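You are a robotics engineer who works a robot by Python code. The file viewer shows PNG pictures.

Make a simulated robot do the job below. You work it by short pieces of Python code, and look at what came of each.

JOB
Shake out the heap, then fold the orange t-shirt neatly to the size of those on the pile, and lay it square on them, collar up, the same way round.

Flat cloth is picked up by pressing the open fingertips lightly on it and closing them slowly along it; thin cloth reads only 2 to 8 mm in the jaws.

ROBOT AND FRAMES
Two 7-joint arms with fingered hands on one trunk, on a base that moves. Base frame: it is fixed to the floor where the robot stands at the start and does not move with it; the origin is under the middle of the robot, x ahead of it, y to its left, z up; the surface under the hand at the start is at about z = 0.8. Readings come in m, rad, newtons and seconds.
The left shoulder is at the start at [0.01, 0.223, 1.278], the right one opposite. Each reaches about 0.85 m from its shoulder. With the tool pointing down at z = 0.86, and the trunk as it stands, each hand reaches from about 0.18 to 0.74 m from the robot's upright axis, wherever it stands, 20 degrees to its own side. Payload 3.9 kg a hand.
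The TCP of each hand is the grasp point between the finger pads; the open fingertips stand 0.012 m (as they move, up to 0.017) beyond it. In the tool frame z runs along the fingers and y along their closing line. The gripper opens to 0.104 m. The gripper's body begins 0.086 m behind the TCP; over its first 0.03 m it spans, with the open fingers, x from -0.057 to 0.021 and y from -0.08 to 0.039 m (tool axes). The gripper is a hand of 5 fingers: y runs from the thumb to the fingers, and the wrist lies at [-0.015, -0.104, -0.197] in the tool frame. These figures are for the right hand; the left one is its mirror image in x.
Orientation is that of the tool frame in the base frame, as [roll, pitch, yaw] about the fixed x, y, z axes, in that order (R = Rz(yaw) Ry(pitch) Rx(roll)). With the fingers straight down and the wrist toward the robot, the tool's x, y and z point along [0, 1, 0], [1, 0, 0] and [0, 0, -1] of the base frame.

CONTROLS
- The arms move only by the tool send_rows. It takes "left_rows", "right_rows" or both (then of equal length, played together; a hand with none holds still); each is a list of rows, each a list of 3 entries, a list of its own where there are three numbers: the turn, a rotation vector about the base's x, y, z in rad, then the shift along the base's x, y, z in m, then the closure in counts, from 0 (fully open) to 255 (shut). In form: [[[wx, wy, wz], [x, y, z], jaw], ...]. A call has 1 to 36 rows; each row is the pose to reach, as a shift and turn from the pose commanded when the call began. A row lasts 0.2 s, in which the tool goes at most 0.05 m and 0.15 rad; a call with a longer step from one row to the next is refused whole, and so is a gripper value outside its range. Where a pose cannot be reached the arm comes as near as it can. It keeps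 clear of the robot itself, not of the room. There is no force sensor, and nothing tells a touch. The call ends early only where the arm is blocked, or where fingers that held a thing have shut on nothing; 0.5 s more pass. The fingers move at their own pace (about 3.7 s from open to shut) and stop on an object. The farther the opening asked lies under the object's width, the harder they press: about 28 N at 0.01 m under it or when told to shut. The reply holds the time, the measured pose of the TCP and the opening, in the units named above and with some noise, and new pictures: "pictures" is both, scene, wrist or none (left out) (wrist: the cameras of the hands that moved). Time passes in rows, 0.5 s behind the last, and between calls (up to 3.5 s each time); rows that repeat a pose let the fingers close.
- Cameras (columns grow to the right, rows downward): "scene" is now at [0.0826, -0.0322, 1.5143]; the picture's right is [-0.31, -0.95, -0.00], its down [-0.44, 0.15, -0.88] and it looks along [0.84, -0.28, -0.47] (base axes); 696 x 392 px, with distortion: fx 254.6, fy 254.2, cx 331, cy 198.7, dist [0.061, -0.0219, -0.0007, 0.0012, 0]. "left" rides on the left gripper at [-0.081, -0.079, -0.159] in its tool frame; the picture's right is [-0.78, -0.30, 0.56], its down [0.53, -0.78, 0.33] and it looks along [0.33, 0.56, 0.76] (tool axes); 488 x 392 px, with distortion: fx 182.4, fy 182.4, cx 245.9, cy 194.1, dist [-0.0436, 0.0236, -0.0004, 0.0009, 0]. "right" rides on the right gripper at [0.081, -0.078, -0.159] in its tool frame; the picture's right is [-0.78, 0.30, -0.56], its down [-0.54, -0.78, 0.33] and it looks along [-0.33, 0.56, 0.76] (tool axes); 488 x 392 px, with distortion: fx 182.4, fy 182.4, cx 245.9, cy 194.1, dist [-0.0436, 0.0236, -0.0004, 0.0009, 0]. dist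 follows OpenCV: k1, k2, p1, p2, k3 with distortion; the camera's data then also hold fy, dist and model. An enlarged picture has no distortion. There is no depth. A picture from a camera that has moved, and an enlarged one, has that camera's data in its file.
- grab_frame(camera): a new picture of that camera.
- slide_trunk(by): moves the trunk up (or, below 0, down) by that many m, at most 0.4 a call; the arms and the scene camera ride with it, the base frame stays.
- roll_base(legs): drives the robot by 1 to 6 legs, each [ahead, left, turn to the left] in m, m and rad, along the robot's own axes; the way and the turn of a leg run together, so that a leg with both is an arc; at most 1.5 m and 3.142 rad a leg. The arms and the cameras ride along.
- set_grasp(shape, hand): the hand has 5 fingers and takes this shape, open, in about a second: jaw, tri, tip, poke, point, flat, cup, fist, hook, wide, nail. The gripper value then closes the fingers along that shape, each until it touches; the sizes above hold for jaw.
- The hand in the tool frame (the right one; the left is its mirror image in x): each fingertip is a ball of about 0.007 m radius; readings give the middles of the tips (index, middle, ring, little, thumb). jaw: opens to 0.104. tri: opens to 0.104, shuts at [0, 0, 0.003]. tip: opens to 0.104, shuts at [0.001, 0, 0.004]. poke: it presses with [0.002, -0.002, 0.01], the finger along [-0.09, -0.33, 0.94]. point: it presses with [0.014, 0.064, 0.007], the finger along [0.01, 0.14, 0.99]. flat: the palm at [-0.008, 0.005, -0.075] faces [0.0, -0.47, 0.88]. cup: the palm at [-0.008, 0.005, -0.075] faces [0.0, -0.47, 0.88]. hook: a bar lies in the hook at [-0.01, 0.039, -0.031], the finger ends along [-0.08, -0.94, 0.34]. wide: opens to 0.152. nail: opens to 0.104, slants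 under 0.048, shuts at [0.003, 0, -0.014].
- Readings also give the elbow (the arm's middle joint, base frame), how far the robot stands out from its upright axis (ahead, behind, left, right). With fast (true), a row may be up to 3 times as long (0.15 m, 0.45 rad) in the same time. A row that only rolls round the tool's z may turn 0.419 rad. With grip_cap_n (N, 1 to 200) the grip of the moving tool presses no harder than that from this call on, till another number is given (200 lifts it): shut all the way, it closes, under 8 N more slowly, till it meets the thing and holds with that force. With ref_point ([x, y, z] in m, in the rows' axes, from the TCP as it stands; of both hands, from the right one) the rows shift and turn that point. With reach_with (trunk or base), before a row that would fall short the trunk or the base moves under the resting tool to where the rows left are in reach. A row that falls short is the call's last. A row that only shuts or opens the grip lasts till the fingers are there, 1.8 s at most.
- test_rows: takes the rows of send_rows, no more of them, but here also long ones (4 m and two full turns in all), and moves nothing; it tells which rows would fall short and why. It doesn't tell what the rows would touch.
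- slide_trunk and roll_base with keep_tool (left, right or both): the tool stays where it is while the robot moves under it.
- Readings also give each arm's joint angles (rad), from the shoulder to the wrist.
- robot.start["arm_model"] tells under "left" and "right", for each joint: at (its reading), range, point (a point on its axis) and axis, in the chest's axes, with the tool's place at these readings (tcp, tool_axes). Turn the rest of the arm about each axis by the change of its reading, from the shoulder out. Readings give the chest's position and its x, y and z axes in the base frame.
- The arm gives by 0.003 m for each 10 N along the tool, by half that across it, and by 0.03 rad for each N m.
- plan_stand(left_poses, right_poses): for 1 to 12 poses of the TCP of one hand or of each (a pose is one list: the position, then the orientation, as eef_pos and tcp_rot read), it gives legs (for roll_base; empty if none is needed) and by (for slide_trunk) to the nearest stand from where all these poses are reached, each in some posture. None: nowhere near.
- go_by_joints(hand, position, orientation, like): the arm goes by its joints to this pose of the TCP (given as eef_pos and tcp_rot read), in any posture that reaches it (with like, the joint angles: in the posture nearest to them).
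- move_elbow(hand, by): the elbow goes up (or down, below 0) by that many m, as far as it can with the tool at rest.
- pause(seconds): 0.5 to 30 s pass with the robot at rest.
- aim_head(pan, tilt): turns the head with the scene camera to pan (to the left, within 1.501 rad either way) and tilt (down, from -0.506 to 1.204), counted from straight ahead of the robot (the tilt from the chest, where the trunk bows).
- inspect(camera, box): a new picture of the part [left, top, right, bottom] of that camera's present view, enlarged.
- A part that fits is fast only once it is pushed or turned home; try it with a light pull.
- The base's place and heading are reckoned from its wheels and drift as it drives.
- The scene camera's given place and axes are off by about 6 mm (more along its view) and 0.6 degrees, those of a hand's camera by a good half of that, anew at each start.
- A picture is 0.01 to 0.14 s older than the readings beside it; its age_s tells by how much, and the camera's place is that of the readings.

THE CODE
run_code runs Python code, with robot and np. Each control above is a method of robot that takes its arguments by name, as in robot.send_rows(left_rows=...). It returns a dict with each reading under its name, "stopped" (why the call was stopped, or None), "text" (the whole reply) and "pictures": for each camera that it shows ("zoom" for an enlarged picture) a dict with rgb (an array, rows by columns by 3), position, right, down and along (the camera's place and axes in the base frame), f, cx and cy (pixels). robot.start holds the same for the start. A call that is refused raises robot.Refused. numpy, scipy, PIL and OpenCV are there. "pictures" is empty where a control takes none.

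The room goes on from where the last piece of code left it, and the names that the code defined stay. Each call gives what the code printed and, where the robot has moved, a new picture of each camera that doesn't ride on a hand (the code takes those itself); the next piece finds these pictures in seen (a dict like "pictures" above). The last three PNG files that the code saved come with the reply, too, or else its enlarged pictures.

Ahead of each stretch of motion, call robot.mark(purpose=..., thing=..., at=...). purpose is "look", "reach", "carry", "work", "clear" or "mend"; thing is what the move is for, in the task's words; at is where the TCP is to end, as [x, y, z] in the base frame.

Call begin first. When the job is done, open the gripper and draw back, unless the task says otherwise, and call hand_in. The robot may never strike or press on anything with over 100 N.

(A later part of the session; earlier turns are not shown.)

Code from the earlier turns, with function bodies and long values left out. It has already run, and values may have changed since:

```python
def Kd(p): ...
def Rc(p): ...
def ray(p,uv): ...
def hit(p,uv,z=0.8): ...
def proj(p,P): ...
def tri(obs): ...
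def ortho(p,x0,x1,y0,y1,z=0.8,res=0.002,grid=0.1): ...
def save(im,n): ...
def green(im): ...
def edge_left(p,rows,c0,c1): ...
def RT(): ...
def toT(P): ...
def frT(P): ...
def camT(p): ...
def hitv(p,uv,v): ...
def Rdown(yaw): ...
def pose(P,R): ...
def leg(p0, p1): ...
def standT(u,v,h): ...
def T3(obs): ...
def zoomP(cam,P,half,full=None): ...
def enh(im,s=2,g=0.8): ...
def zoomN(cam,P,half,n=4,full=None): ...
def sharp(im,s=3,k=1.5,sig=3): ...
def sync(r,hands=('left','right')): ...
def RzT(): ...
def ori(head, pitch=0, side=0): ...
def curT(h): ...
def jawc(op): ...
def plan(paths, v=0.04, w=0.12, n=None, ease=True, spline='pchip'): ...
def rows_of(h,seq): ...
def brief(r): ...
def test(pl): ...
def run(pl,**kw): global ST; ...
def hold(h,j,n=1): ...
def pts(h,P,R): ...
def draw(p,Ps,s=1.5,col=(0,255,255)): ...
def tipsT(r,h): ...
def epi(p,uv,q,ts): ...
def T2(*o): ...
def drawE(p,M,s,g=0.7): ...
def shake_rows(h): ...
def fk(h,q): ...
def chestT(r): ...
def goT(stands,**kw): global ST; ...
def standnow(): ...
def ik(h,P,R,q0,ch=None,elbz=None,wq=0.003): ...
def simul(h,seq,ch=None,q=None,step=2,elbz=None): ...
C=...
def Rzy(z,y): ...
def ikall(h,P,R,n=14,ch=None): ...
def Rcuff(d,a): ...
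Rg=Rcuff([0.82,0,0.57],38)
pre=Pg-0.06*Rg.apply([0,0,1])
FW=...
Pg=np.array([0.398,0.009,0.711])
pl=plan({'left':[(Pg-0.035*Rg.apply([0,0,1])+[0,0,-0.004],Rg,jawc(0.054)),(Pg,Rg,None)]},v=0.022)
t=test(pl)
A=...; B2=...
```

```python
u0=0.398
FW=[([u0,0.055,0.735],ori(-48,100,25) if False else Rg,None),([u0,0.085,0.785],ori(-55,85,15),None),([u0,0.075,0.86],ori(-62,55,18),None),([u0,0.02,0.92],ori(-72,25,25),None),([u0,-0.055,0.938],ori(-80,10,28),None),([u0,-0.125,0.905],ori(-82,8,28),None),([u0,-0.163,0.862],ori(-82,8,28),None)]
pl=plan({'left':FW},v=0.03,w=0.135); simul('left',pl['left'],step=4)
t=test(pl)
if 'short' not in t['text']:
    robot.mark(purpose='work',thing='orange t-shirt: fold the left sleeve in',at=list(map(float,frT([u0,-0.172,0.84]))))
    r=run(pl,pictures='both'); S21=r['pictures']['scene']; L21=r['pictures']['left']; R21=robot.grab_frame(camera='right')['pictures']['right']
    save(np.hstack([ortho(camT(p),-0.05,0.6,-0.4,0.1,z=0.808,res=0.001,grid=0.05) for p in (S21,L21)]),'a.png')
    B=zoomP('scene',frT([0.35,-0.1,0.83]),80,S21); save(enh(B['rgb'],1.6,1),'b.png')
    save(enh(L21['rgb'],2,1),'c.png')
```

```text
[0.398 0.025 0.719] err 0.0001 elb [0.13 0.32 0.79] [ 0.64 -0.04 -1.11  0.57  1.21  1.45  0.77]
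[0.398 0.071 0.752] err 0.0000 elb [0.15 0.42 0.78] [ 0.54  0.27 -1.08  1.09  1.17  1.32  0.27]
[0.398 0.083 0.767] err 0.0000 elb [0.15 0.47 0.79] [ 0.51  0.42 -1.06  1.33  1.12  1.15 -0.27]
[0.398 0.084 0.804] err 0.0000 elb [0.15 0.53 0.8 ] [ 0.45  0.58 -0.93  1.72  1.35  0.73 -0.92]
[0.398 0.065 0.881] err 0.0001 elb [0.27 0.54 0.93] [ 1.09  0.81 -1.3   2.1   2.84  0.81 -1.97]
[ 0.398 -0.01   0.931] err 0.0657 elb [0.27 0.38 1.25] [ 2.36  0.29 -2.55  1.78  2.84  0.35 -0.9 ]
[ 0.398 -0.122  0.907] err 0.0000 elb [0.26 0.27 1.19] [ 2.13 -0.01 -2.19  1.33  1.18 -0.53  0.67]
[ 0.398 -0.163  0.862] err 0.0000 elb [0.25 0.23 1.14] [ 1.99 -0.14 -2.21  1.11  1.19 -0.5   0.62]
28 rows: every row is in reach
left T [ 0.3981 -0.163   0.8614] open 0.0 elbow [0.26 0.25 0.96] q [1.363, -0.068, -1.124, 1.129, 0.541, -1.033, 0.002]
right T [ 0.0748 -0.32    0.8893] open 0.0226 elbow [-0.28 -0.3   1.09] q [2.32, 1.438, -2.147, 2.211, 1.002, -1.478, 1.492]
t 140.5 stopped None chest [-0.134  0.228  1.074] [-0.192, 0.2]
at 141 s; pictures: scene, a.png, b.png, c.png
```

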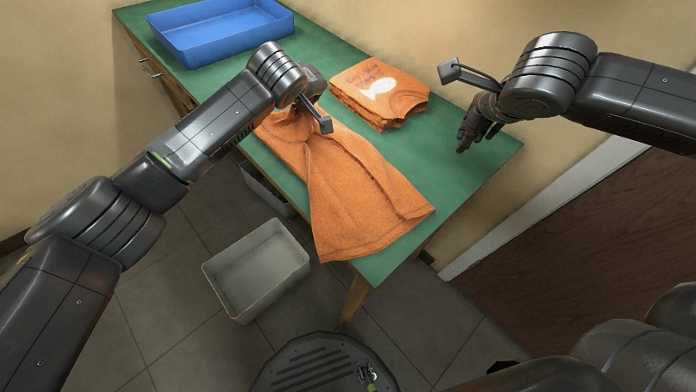

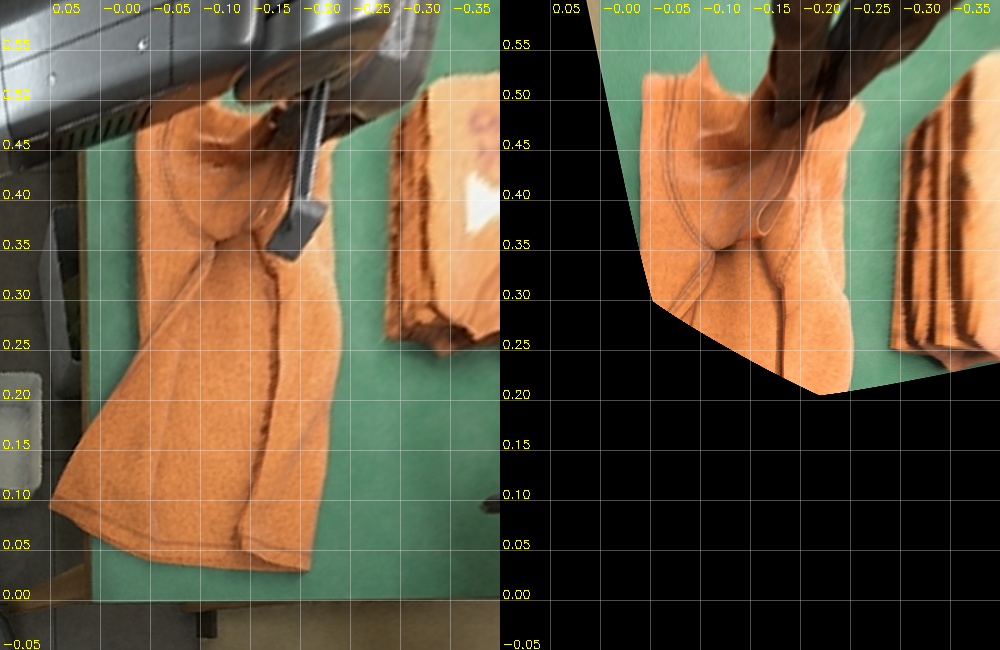

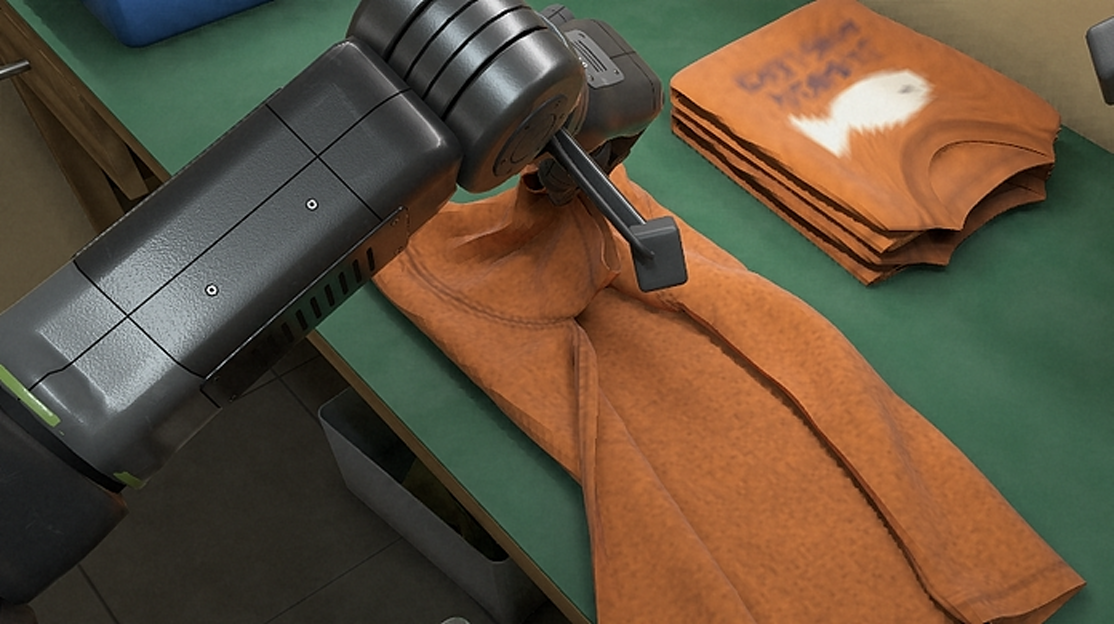

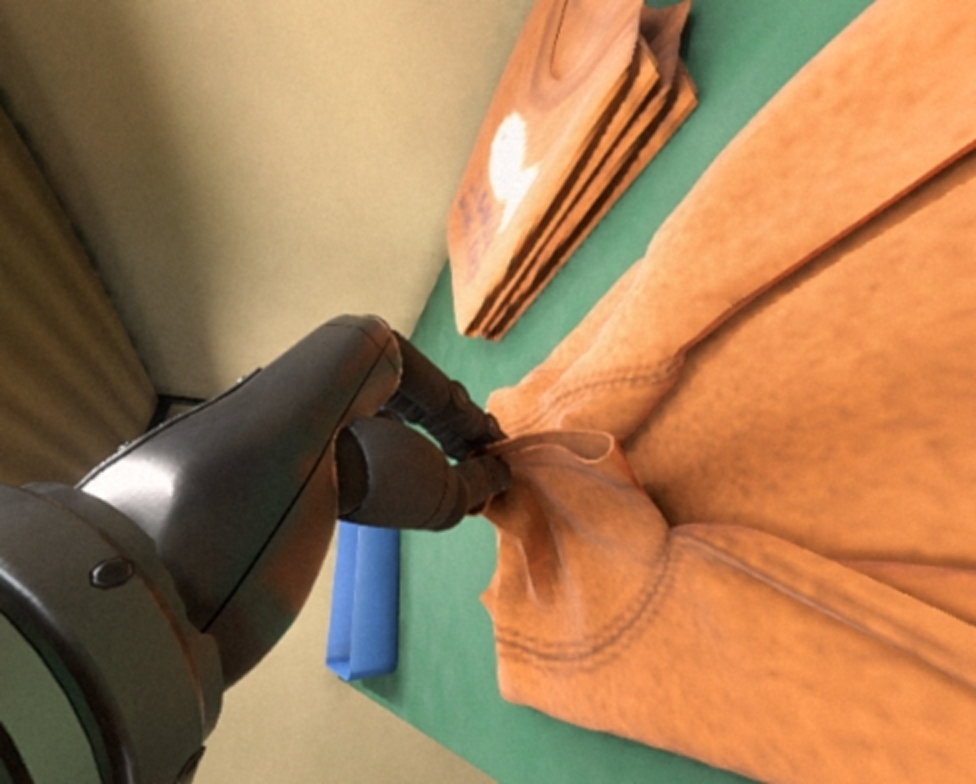

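```python
pl=plan({'left':[([0.396,-0.183,0.839],ori(-84,12,25),None)]},v=0.018); t=test(pl)
if 'short' not in t['text']:
    r=run(pl,pictures='none')
    j=jawc(0.026); pl={'left':hold('left',j)}
    mv=plan({'left':[([0.385,-0.198,0.872],None,None),([0.33,-0.15,0.92],None,None),([0.17,0.06,0.93],ori(-95,5,0),None)]},v=0.04)['left']
    pl['left']+=[(P,R,j+(jawc(0.045)-j)*i/len(mv)) for i,(P,R,_) in enumerate(mv)]
    simul('left',pl['left'],step=3); t=test(pl)
    if 'short' not in t['text']:
        robot.mark(purpose='clear',thing='left sleeve of the orange t-shirt',at=list(map(float,frT([0.17,0.06,0.93]))))
        r=run(pl,pictures='both'); S22=r['pictures']['scene']; L22=r['pictures']['left']; R22=robot.grab_frame(camera='right')['pictures']['right']
        save(np.hstack([ortho(camT(p),-0.05,0.6,-0.4,0.1,z=0.808,res=0.001,grid=0.05) for p in (S22,L22)]),'a.png')
        save(enh(L22['rgb'],2,1),'b.png'); save(enh(R22['rgb'],2,1),'c.png')
```

```text
4 rows: every row is in reach
left T [ 0.3966 -0.1831  0.8384] open 0.0 elbow [0.26 0.25 0.97] q [1.395, -0.063, -1.25, 1.047, 0.648, -0.841, 0.052]
right T [ 0.0749 -0.32    0.8891] open 0.0226 elbow [-0.28 -0.3   1.09] q [2.321, 1.438, -2.147, 2.211, 1.004, -1.48, 1.492]
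t 141.8 stopped None chest [-0.134  0.228  1.074] [-0.192, 0.2]
[ 0.396 -0.183  0.839] err 0.0000 elb [0.26 0.25 0.97] [ 1.4  -0.07 -1.25  1.04  0.65 -0.84  0.05]
[ 0.353 -0.174  0.909] err 0.0000 elb [0.27 0.25 1.  ] [ 1.47 -0.04 -1.22  1.27  0.66 -1.05  0.16]
[ 0.283 -0.098  0.925] err 0.0000 elb [0.3  0.31 0.99] [ 1.44  0.14 -1.16  1.69  0.8  -1.27  0.25]
[ 0.216 -0.011  0.929] err 0.0000 elb [0.31 0.37 0.97] [ 1.38  0.32 -1.06  2.02  1.04 -1.39  0.32]
[0.17 0.06 0.93] err 0.0000 elb [0.31 0.42 0.96] [ 1.32  0.46 -0.97  2.23  1.24 -1.43  0.37]
13 rows: every row is in reach
left T [0.1702 0.06   0.9301] open 0.0436 elbow [0.32 0.44 1.03] q [1.555, 0.572, -1.225, 2.238, 1.319, -1.182, 0.443]
right T [ 0.0749 -0.32    0.8893] open 0.0226 elbow [-0.28 -0.3   1.09] q [2.318, 1.438, -2.15, 2.206, 1.0, -1.473, 1.491]
t 146.2 stopped None chest [-0.134  0.229  1.075] [-0.192, 0.2]
at 146 s; pictures: scene, a.png, b.png, c.png
```

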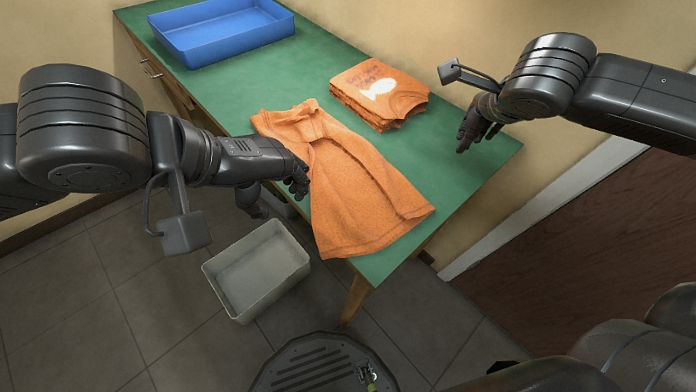

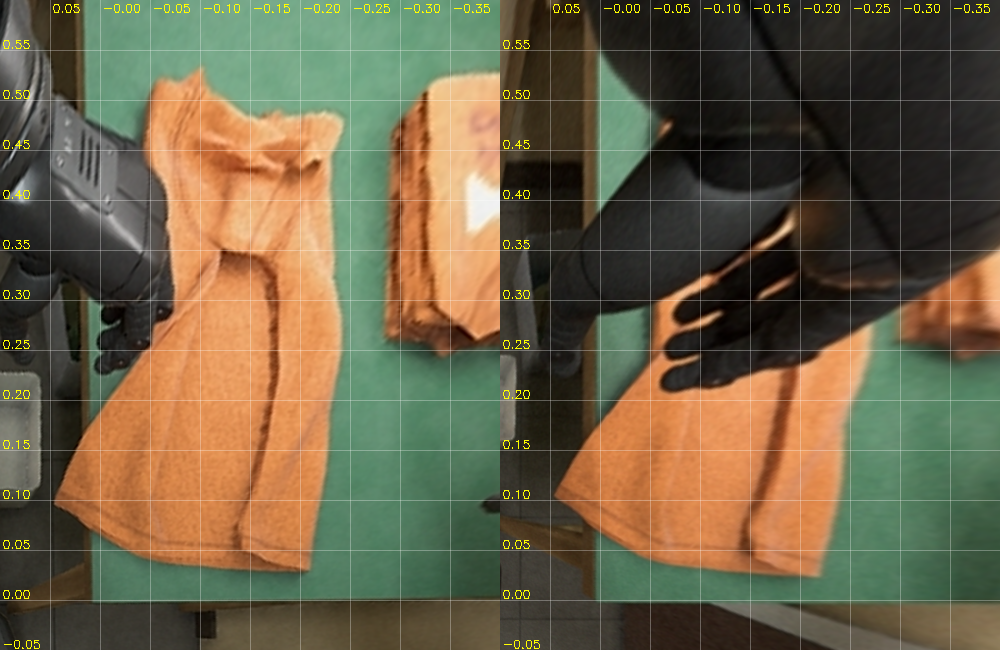

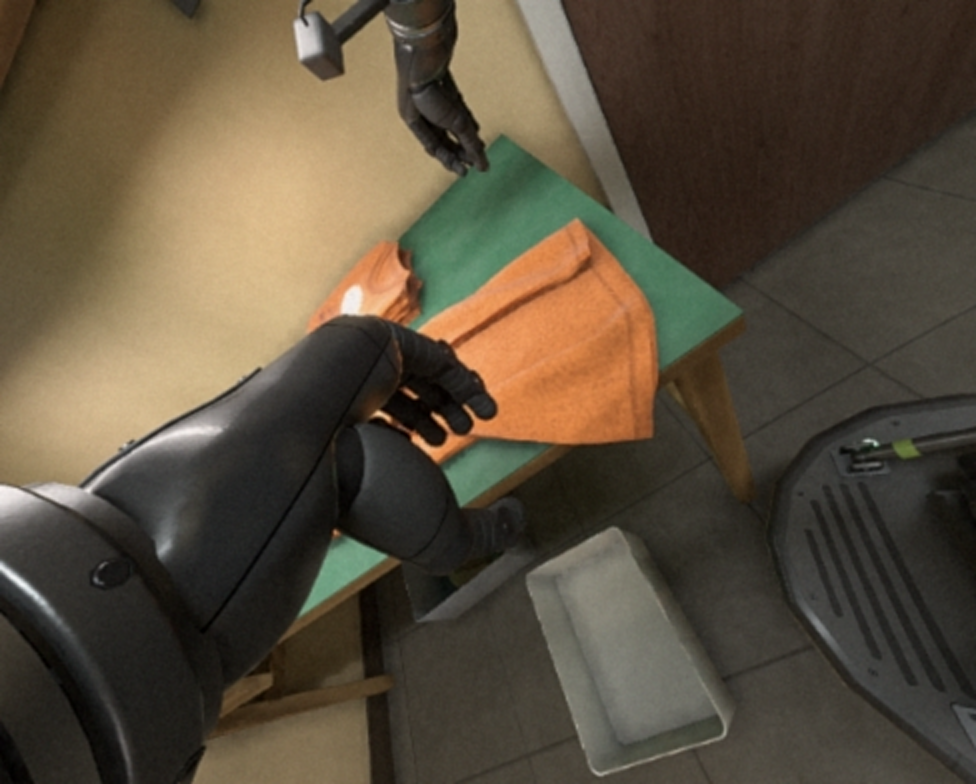

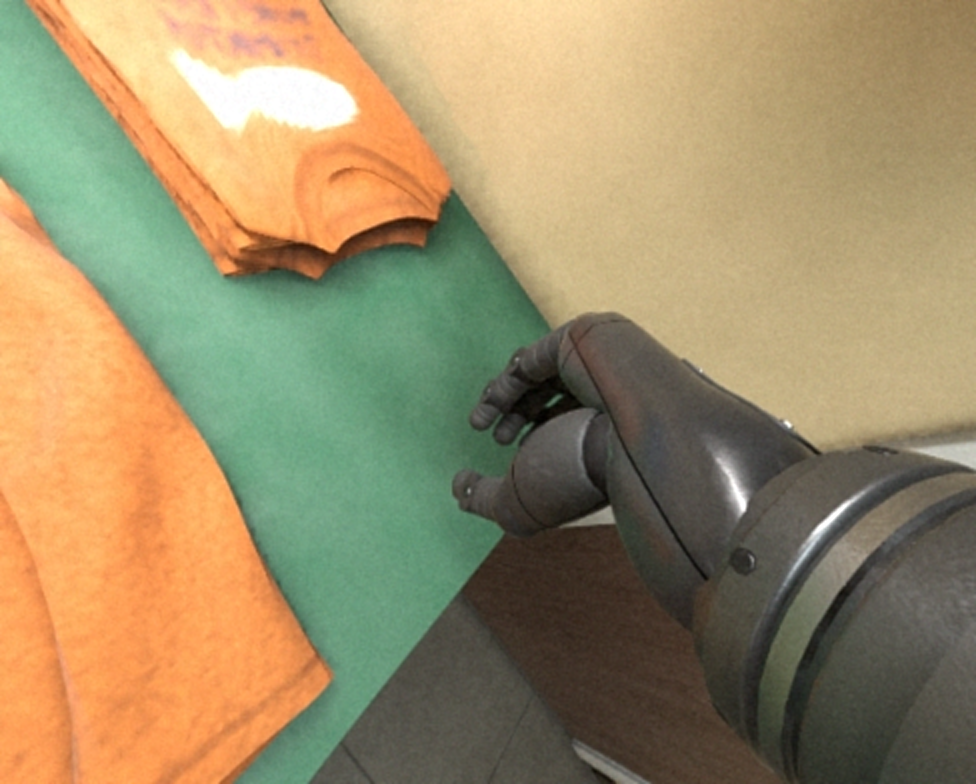

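```python
B=zoomP('scene',frT([0.09,0.03,0.8]),40,S22); A=zoomP('left',frT([0.09,0.03,0.8]),50,L22)
save(enh(B['rgb'],1.5,1),'b.png'); save(enh(A['rgb'],2,1),'a.png')
print(T2((L22,(652,437),2),(S22,(322.5,262),1)))
Rg=ori(-100,35,0); Pg=np.array([0.108,0.026,0.808]); pre=Pg-0.05*Rg.apply([0,0,1])
FW=[([0.085,0.015,0.85],ori(-95,20,0),None),([0.068,-0.025,0.862],ori(-90,5,5),None),([0.06,-0.055,0.845],ori(-88,0,5),None),([0.06,-0.064,0.826],None,None)]
pl=plan({'left':[(pre,Rg,jawc(0.045)),(Pg,Rg,None)]+FW},v=0.03); simul('left',pl['left'],step=2); t=test(pl)
```

```text
(array([0.1032, 0.0376, 0.7758]), array([0.0041, 0.0041]))
[0.161 0.06  0.923] err 0.0000 elb [0.32 0.45 1.02] [ 1.51  0.59 -1.23  2.28  1.26 -1.13  0.46]
[0.131 0.058 0.891] err 0.0000 elb [0.3  0.49 0.96] [ 1.27  0.67 -1.25  2.41  0.95 -0.91  0.48]
[0.114 0.055 0.853] err 0.0000 elb [0.26 0.53 0.91] [ 0.99  0.76 -1.29  2.41  0.67 -0.59  0.38]
[0.108 0.026 0.808] err 0.0000 elb [0.24 0.51 0.87] [ 0.88  0.66 -1.33  2.28  0.56 -0.5   0.33]
[0.089 0.018 0.844] err 0.0000 elb [0.26 0.44 0.88] [ 1.03  0.46 -1.29  2.37  0.59 -1.01  0.53]
[ 0.075 -0.005  0.859] err 0.0000 elb [0.27 0.34 0.91] [ 1.19  0.2  -1.31  2.29  0.66 -1.39  0.68]
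[ 0.061 -0.048  0.852] err 0.0000 elb [0.25 0.26 0.93] [ 1.27 -0.04 -1.34  2.05  0.72 -1.55  0.73]
[ 0.06  -0.064  0.826] err 0.0000 elb [0.24 0.26 0.93] [ 1.24 -0.07 -1.39  1.96  0.68 -1.51  0.71]
15 rows: every row is in reach
at 146 s; pictures: scene, b.png, a.png
```

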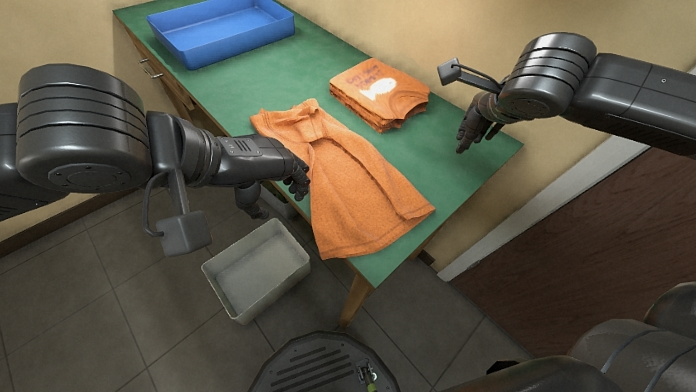

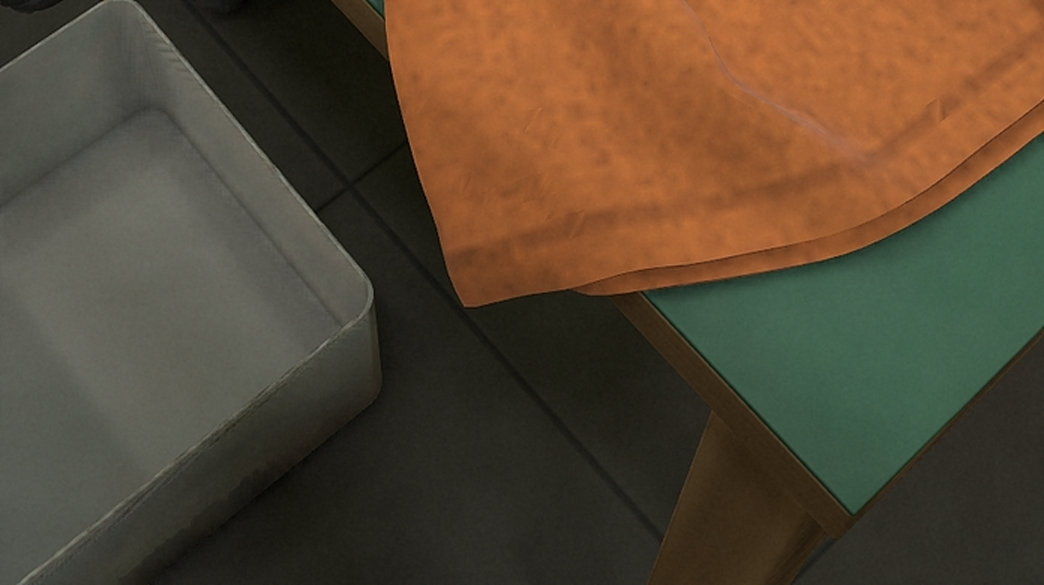

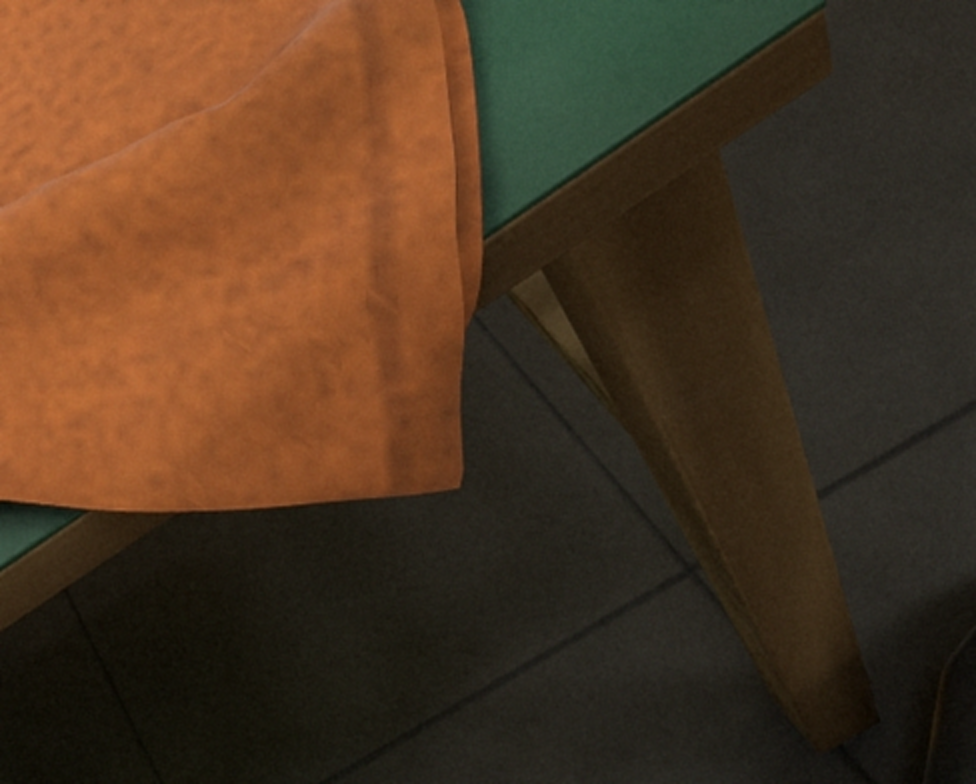

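```python
Rg=ori(-103,62,0); Pg=np.array([0.114,0.028,0.796]); pre=Pg-0.055*Rg.apply([0,0,1])
FW=[([0.09,0.02,0.845],ori(-97,35,0),None),([0.07,-0.022,0.862],ori(-90,12,5),None),([0.06,-0.055,0.845],ori(-88,3,5),None),([0.06,-0.064,0.826],None,None)]
pl=plan({'left':[(pre,Rg,jawc(0.058)),(Pg,Rg,None)]+FW},v=0.03); simul('left',pl['left'],step=3); t=test(pl)
if 'short' not in t['text']:
    robot.mark(purpose='reach',thing='left hem corner of the orange t-shirt',at=list(map(float,frT(Pg))))
    r=run(plan({'left':[(pre,Rg,jawc(0.058))]}),pictures='both'); L23=r['pictures']['left']; S23=r['pictures']['scene']
    A2=zoomP('left',frT(Pg),70,L23); B2=zoomP('scene',frT(Pg),40,S23)
    M=np.vstack([Pg,[0.1032,0.0376,0.78],tipsT(r,'left'),tipsT(r,'left')[[0,4]]+Pg-pre])
    save(drawE(A2,M,2),'a.png'); save(drawE(B2,M,1.5),'b.png')
```

```text
[0.168 0.063 0.924] err 0.0000 elb [0.32 0.46 1.02] [ 1.51  0.61 -1.22  2.27  1.27 -1.12  0.43]
[0.153 0.072 0.888] err 0.0000 elb [0.28 0.54 0.95] [ 1.17  0.83 -1.22  2.4   1.   -0.68  0.32]
[0.137 0.075 0.85 ] err 0.0000 elb [0.24 0.58 0.92] [ 0.92  0.94 -1.37  2.32  0.84 -0.07  0.1 ]
[0.12  0.056 0.808] err 0.0000 elb [0.23 0.56 0.89] [ 0.84  0.83 -1.54  2.08  0.68  0.38  0.07]
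[0.103 0.024 0.815] err 0.0000 elb [0.2  0.53 0.84] [ 0.66  0.68 -1.23  2.22  0.65 -0.19  0.07]
[0.086 0.016 0.85 ] err 0.0000 elb [0.21 0.45 0.83] [ 0.76  0.45 -1.12  2.4   0.51 -0.98  0.35]
[ 0.07  -0.022  0.862] err 0.0000 elb [0.22 0.31 0.86] [ 0.99  0.06 -1.19  2.26  0.5  -1.57  0.53]
[ 0.06  -0.064  0.826] err 0.0000 elb [0.2  0.27 0.87] [ 1.02 -0.09 -1.26  2.    0.51 -1.6   0.53]
22 rows: every row is in reach
left T [0.1246 0.0761 0.8217] open 0.0559 elbow [0.23 0.58 0.91] q [0.897, 0.909, -1.578, 2.142, 0.717, 0.408, 0.058]
right T [ 0.0744 -0.3196  0.8896] open 0.0226 elbow [-0.28 -0.3   1.09] q [2.32, 1.44, -2.147, 2.208, 1.002, -1.475, 1.487]
t 148.6 stopped None chest [-0.134  0.23   1.074] [-0.192, 0.2]
at 149 s; pictures: scene, a.png, b.png
```

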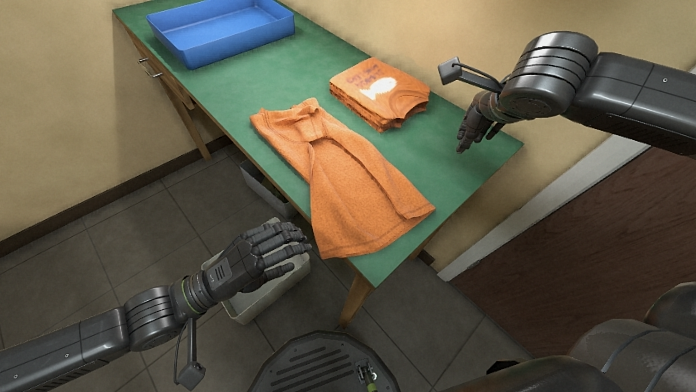

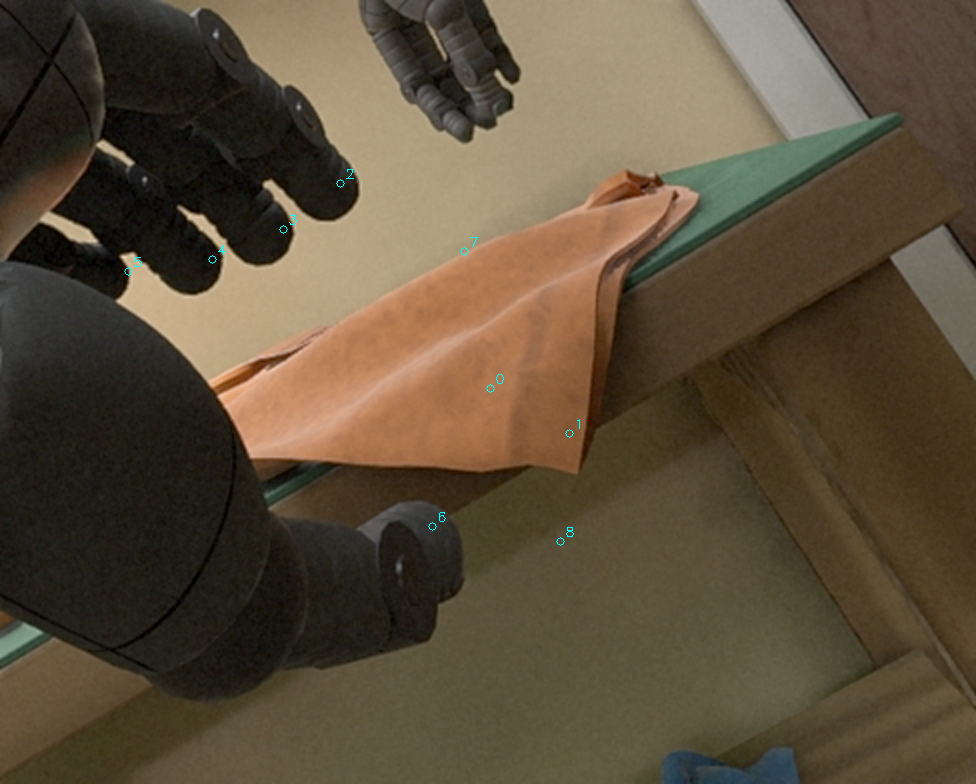

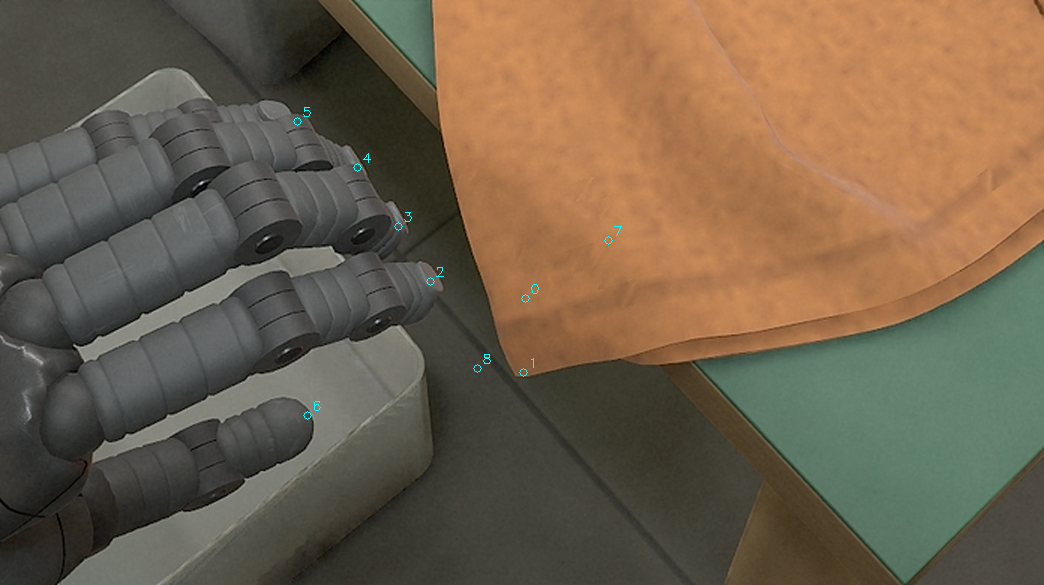

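```python
print(T2((A2,(579,473),2),(B2,(519,376),1.5)),T2((A2,(579,473),2),(A,(461,488),2)))
Rg=ori(-103,78,0); Pg=np.array([0.106,0.019,0.788])
pl=plan({'left':[(Pg-0.035*Rg.apply([0,0,1]),Rg,None),(Pg,Rg,None)]},v=0.025); t=test(pl)
if 'short' not in t['text']:
    pl['left']+=[(Pg,Rg,255)]
    r=run(pl,pictures='both')
    A3=zoomP('left',frT(Pg),70,r['pictures']['left']); B3=zoomP('scene',frT(Pg),40,r['pictures']['scene'])
    save(enh(A3['rgb'],2,0.8),'a.png'); save(enh(B3['rgb'],1.5,0.8),'b.png')
```

```text
(array([0.1056, 0.037 , 0.7713]), array([0.0004, 0.0004])) (array([0.1061, 0.032 , 0.7703]), array([0.0004, 0.0004]))
6 rows: every row is in reach
left T [0.1065 0.0192 0.7874] open 0.0 elbow [0.21 0.5  0.84] q [0.764, 0.607, -1.585, 1.775, 0.618, 0.773, 0.035]
right T [ 0.0745 -0.3198  0.8896] open 0.0226 elbow [-0.28 -0.3   1.09] q [2.32, 1.438, -2.147, 2.208, 1.002, -1.477, 1.489]
t 154.5 stopped None chest [-0.134  0.229  1.074] [-0.192, 0.2]
at 155 s; pictures: scene, a.png, b.png
```

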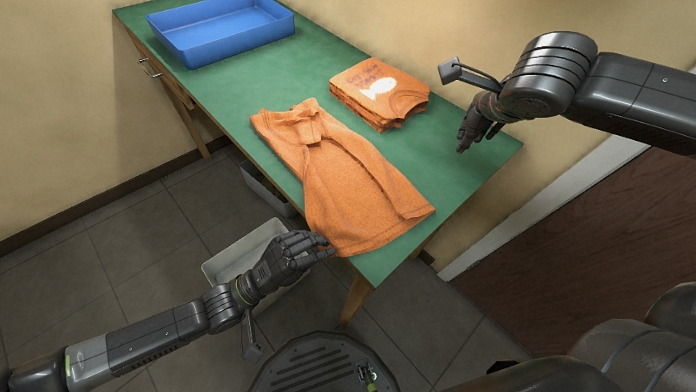

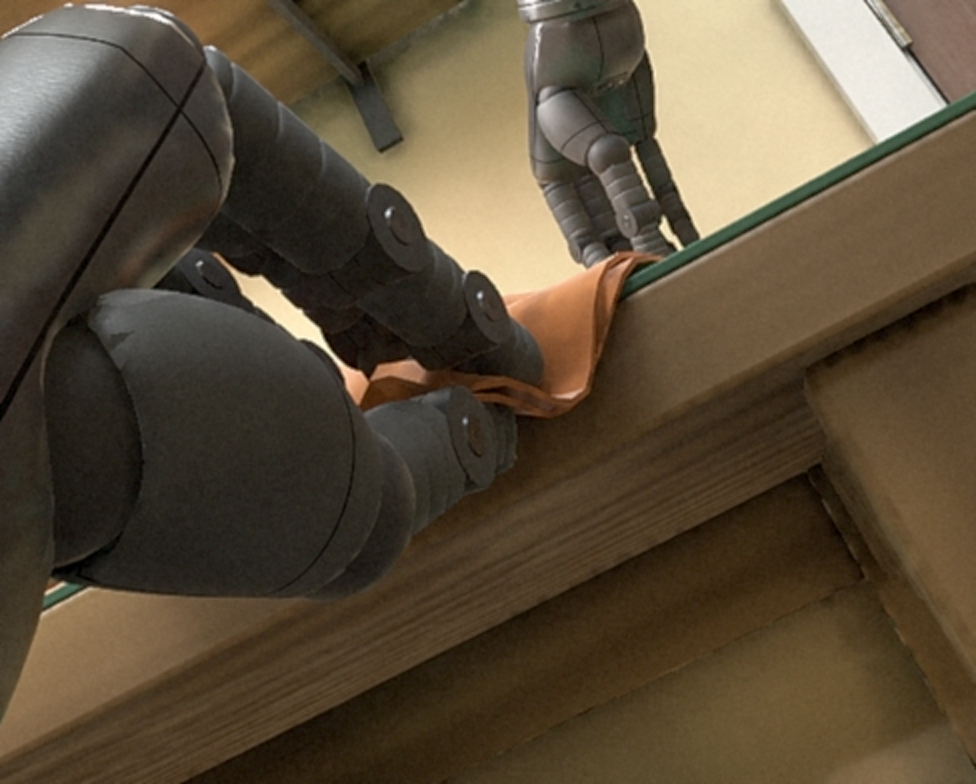

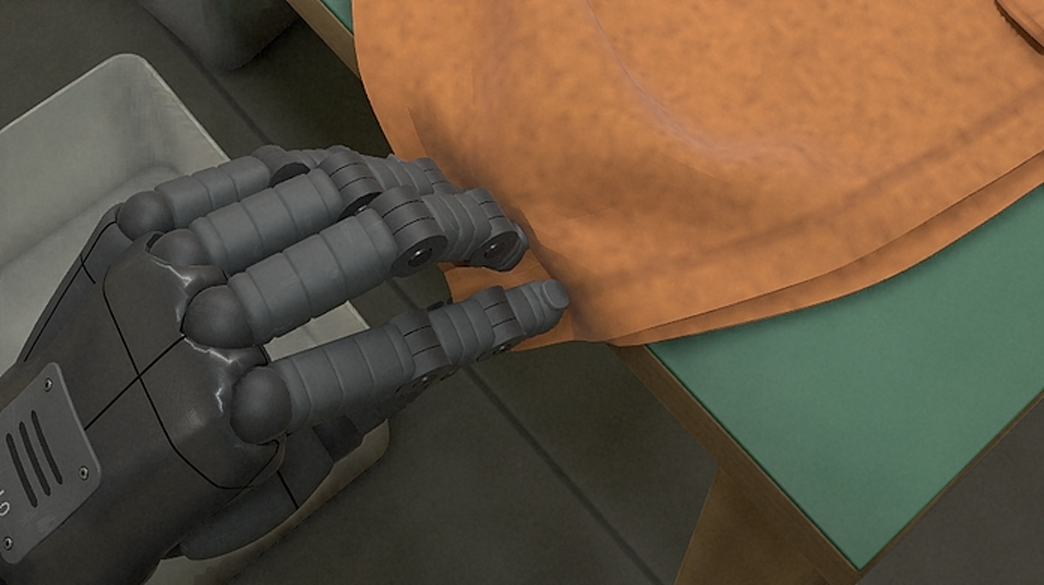

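```python
FW=[([0.095,0.026,0.815],ori(-100,65,0),None),([0.072,0.01,0.848],ori(-93,35,3),None),([0.061,-0.025,0.856],ori(-88,12,5),None),([0.058,-0.052,0.843],ori(-86,3,5),None),([0.058,-0.062,0.827],None,None)]
pl=plan({'left':FW},v=0.022,w=0.125); t=test(pl)
if 'short' not in t['text']:
    robot.mark(purpose='work',thing='orange t-shirt: fold the left side in',at=list(map(float,frT([0.058,-0.062,0.827]))))
    r=run(pl,pictures='both'); S24=r['pictures']['scene']; L24=r['pictures']['left']; R24=robot.grab_frame(camera='right')['pictures']['right']
    save(np.hstack([ortho(camT(p),-0.05,0.6,-0.4,0.1,z=0.808,res=0.001,grid=0.05) for p in (S24,L24)]),'a.png')
    save(enh(L24['rgb'],2,1),'b.png')
```

```text
14 rows: every row is in reach
left T [ 0.0585 -0.0625  0.826 ] open 0.0 elbow [0.18 0.26 0.84] q [0.908, -0.133, -1.197, 2.021, 0.407, -1.681, 0.457]
right T [ 0.0746 -0.3198  0.8892] open 0.0226 elbow [-0.28 -0.3   1.09] q [2.32, 1.435, -2.147, 2.21, 1.002, -1.478, 1.492]
t 158.4 stopped None chest [-0.135  0.228  1.074] [-0.192, 0.2]
at 159 s; pictures: scene, a.png, b.png
```

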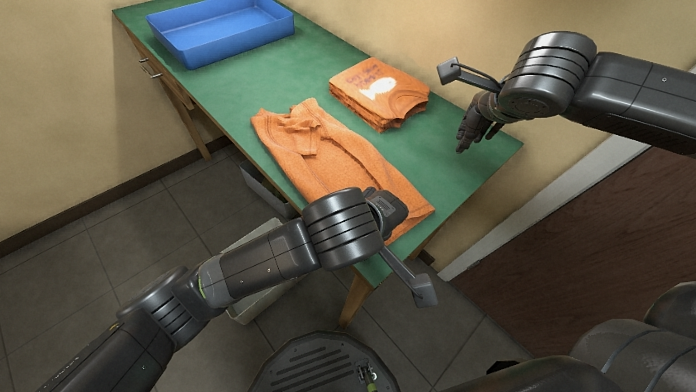

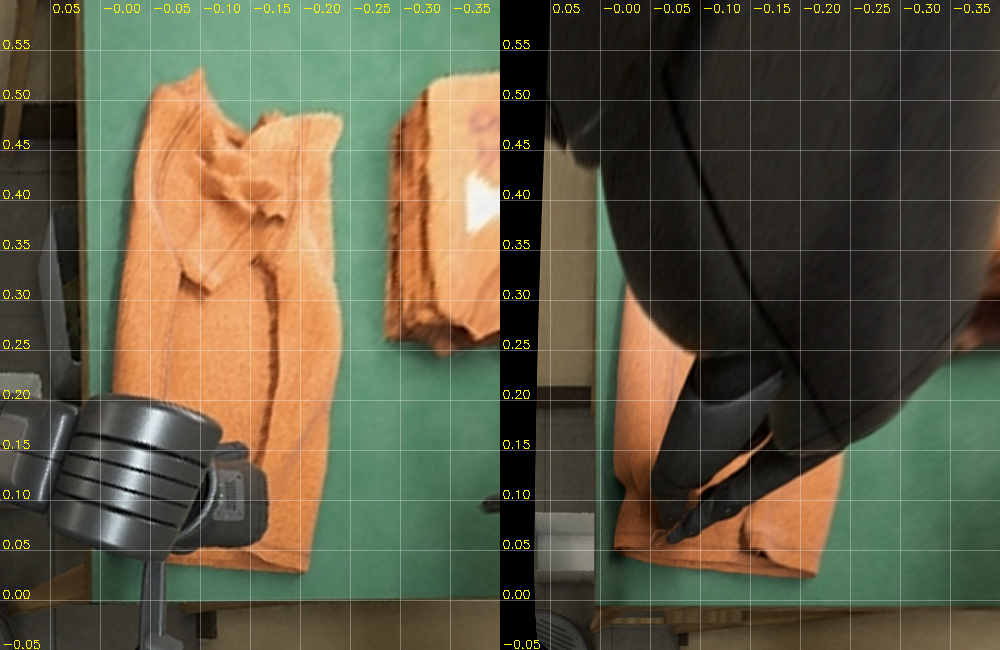

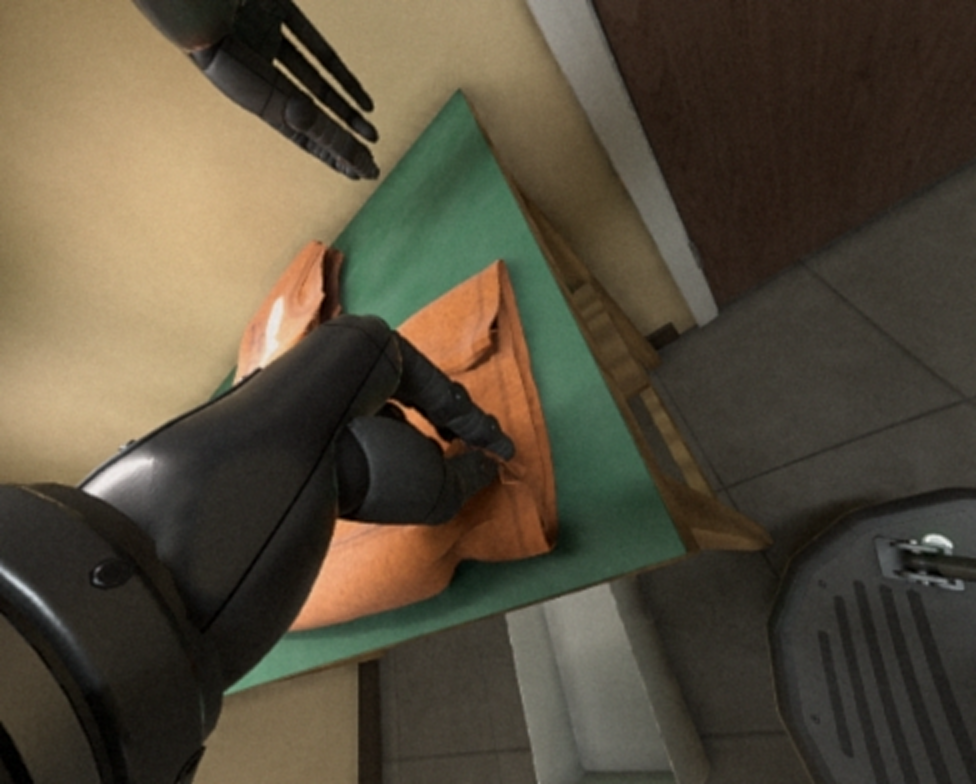

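```python
pl=plan({'left':[([0.06,-0.079,0.826],None,None)]},v=0.012); t=test(pl)
r=run(pl,pictures='none')
j=jawc(0.022); pl={'left':hold('left',j)}
mv=plan({'left':[([0.06,-0.088,0.855],None,None),([0.12,-0.06,0.90],None,None),([0.27,0.05,0.92],ori(-85,15,10),None)]},v=0.04)['left']
pl['left']+=[(P,R,j+(jawc(0.04)-j)*i/len(mv)) for i,(P,R,_) in enumerate(mv)]
simul('left',pl['left'],step=3); t=test(pl)
if 'short' not in t['text']:
    robot.mark(purpose='clear',thing='left hem corner of the orange t-shirt',at=list(map(float,frT([0.27,0.05,0.92]))))
    r=run(pl,pictures='both'); S25=r['pictures']['scene']; L25=r['pictures']['left']; R25=robot.grab_frame(camera='right')['pictures']['right']
    save(np.hstack([ortho(camT(p),-0.05,0.6,-0.4,0.1,z=0.808,res=0.001,grid=0.05) for p in (S25,L25)]),'a.png')
    B=zoomP('scene',frT([0.27,-0.13,0.82]),100,S25); save(enh(B['rgb'],1.8,1.1),'b.png')
    save(enh(L25['rgb'],2,1),'c.png')
```

```text
3 rows: every row is in reach
left T [ 0.0602 -0.079   0.825 ] open 0.0 elbow [0.19 0.26 0.86] q [1.002, -0.134, -1.246, 1.957, 0.466, -1.614, 0.527]
right T [ 0.0746 -0.3199  0.8895] open 0.0226 elbow [-0.28 -0.3   1.09] q [2.32, 1.435, -2.147, 2.21, 1.004, -1.478, 1.492]
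t 159.7 stopped None chest [-0.135  0.228  1.074] [-0.192, 0.2]
[ 0.06  -0.079  0.826] err 0.0000 elb [0.19 0.25 0.86] [ 1.   -0.14 -1.25  1.95  0.47 -1.61  0.53]
[ 0.109 -0.066  0.896] err 0.0000 elb [0.22 0.25 0.9 ] [ 1.12 -0.12 -1.04  1.97  0.64 -1.73  0.45]
[ 0.203 -0.006  0.916] err 0.0000 elb [0.26 0.34 0.89] [ 1.08  0.17 -0.85  2.13  0.74 -1.63  0.28]
[0.27 0.05 0.92] err 0.0000 elb [0.26 0.42 0.88] [ 0.99  0.4  -0.68  2.19  0.85 -1.48  0.11]
10 rows: every row is in reach
left T [0.2704 0.0497 0.9195] open 0.0359 elbow [0.3  0.47 0.95] q [1.232, 0.602, -0.972, 2.19, 0.948, -1.23, 0.309]
right T [ 0.0747 -0.3201  0.8892] open 0.0226 elbow [-0.28 -0.3   1.09] q [2.32, 1.44, -2.149, 2.206, 1.002, -1.473, 1.489]
t 163.0 stopped None chest [-0.134  0.229  1.074] [-0.192, 0.2]
at 163 s; pictures: scene, a.png, b.png, c.png
```

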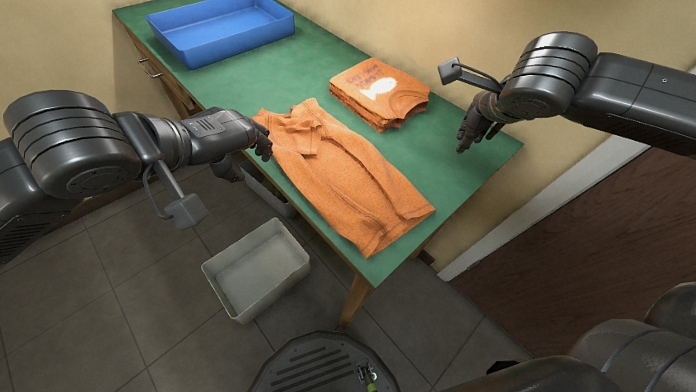

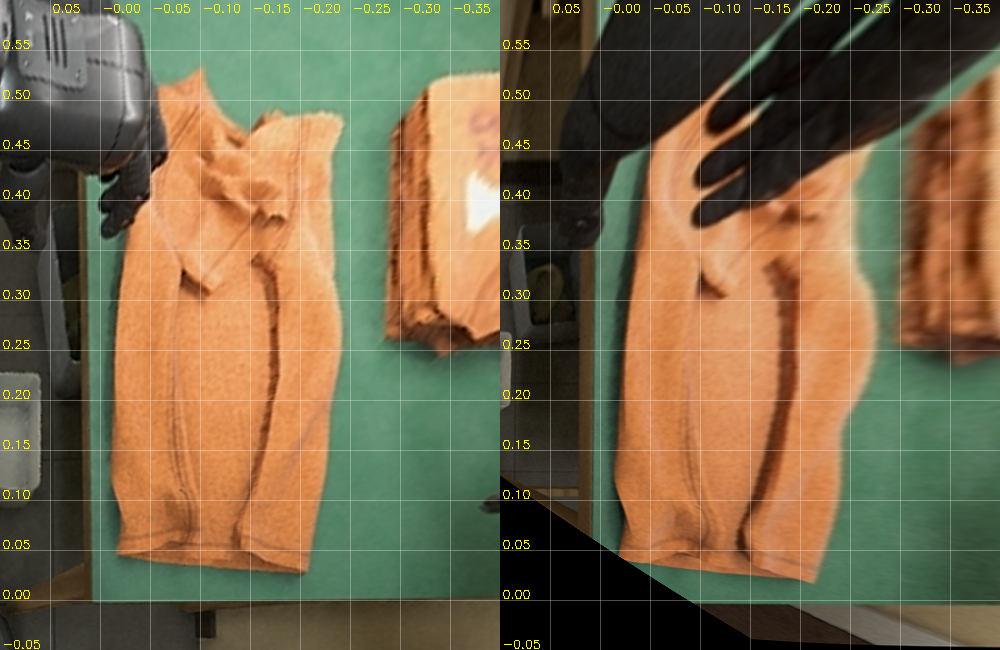

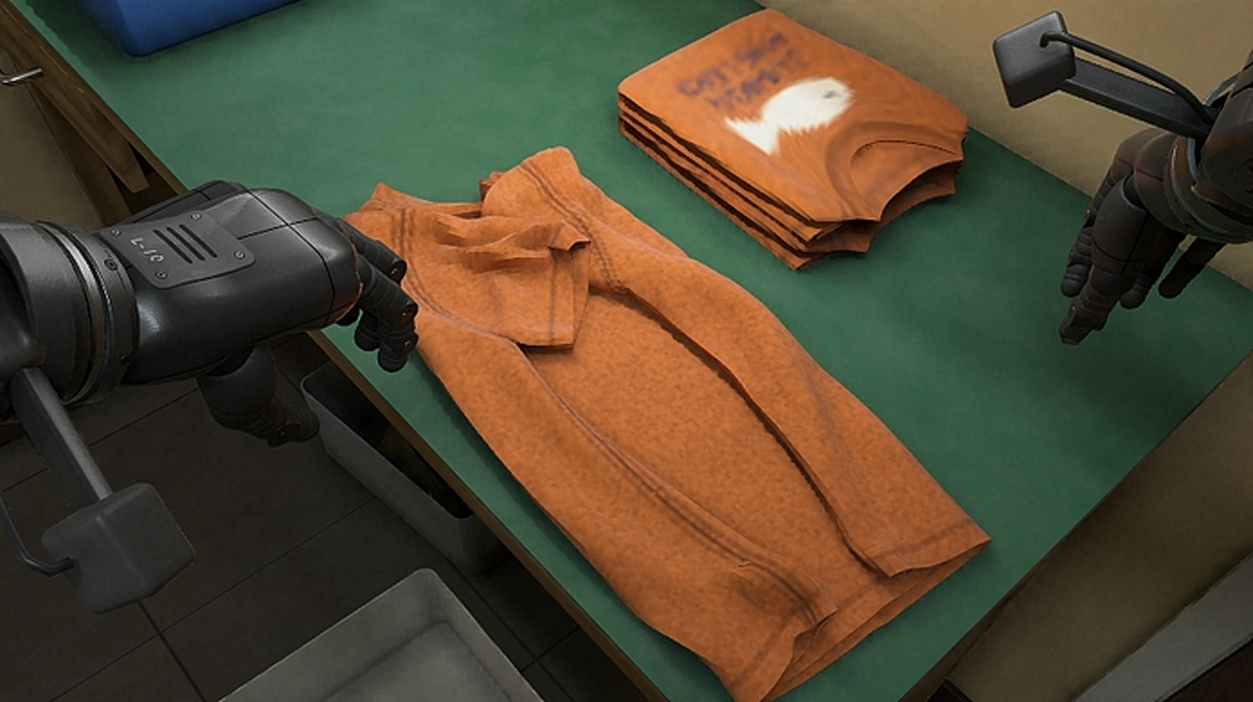

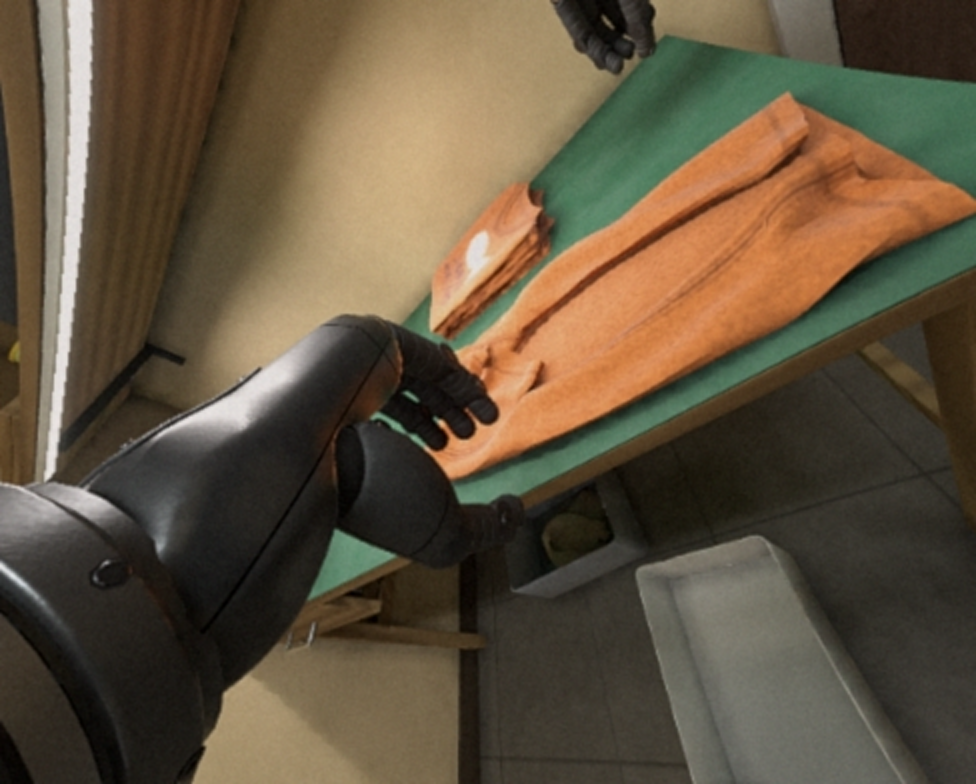

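```python
Rg=ori(-93,0,0); Pg=np.array([0.24,-0.123,0.819]); pre=Pg+[0,0,0.035]
pl=plan({'left':[([0.25,-0.09,0.90],Rg,0),(pre,Rg,0)]},v=0.03)
pl['left']=[(P,R,0) for P,R,j in pl['left']]
t=test(pl)
if 'short' not in t['text']:
    robot.mark(purpose='work',thing='orange t-shirt: narrow the middle to the width of the pile',at=list(map(float,frT(Pg))))
    r=run(pl,pictures='both'); L26=r['pictures']['left']; S26=r['pictures']['scene']; print(r['left_fingertips'])
    A=zoomP('left',frT(Pg),110,L26); tp=tipsT(r,'left')
    save(drawE(A,np.vstack([tp,tp-[0,0,0.035]]),2,1),'a.png')
    print(tp)
    R26=robot.grab_frame(camera='right')['pictures']['right']; save(drawE(R26,np.vstack([tp,tp-[0,0,0.035]]),2,1),'b.png')
```

```text
9 rows: every row is in reach
left T [ 0.2405 -0.1232  0.8534] open 0.0956 elbow [0.27 0.27 0.97] q [1.377, 0.016, -1.166, 1.395, 1.115, -1.236, 0.056]
right T [ 0.0749 -0.32    0.8893] open 0.0226 elbow [-0.28 -0.3   1.09] q [2.32, 1.436, -2.147, 2.211, 1.002, -1.478, 1.492]
t 165.7 stopped None chest [-0.134  0.228  1.074] [-0.192, 0.2]
[[-0.005, 0.0593, 0.0028], [0.0115, 0.0588, 0.0047], [0.0279, 0.0596, -0.0001], [0.0433, 0.057, -0.0189], [-0.0002, -0.0597, 0.0015]]
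[[ 0.2324 -0.1821  0.8504]
 [ 0.2489 -0.1825  0.8485]
 [ 0.2653 -0.1841  0.8532]
 [ 0.2808 -0.1824  0.872 ]
 [ 0.2433 -0.0636  0.8521]]
at 167 s; pictures: scene, a.png, b.png
```

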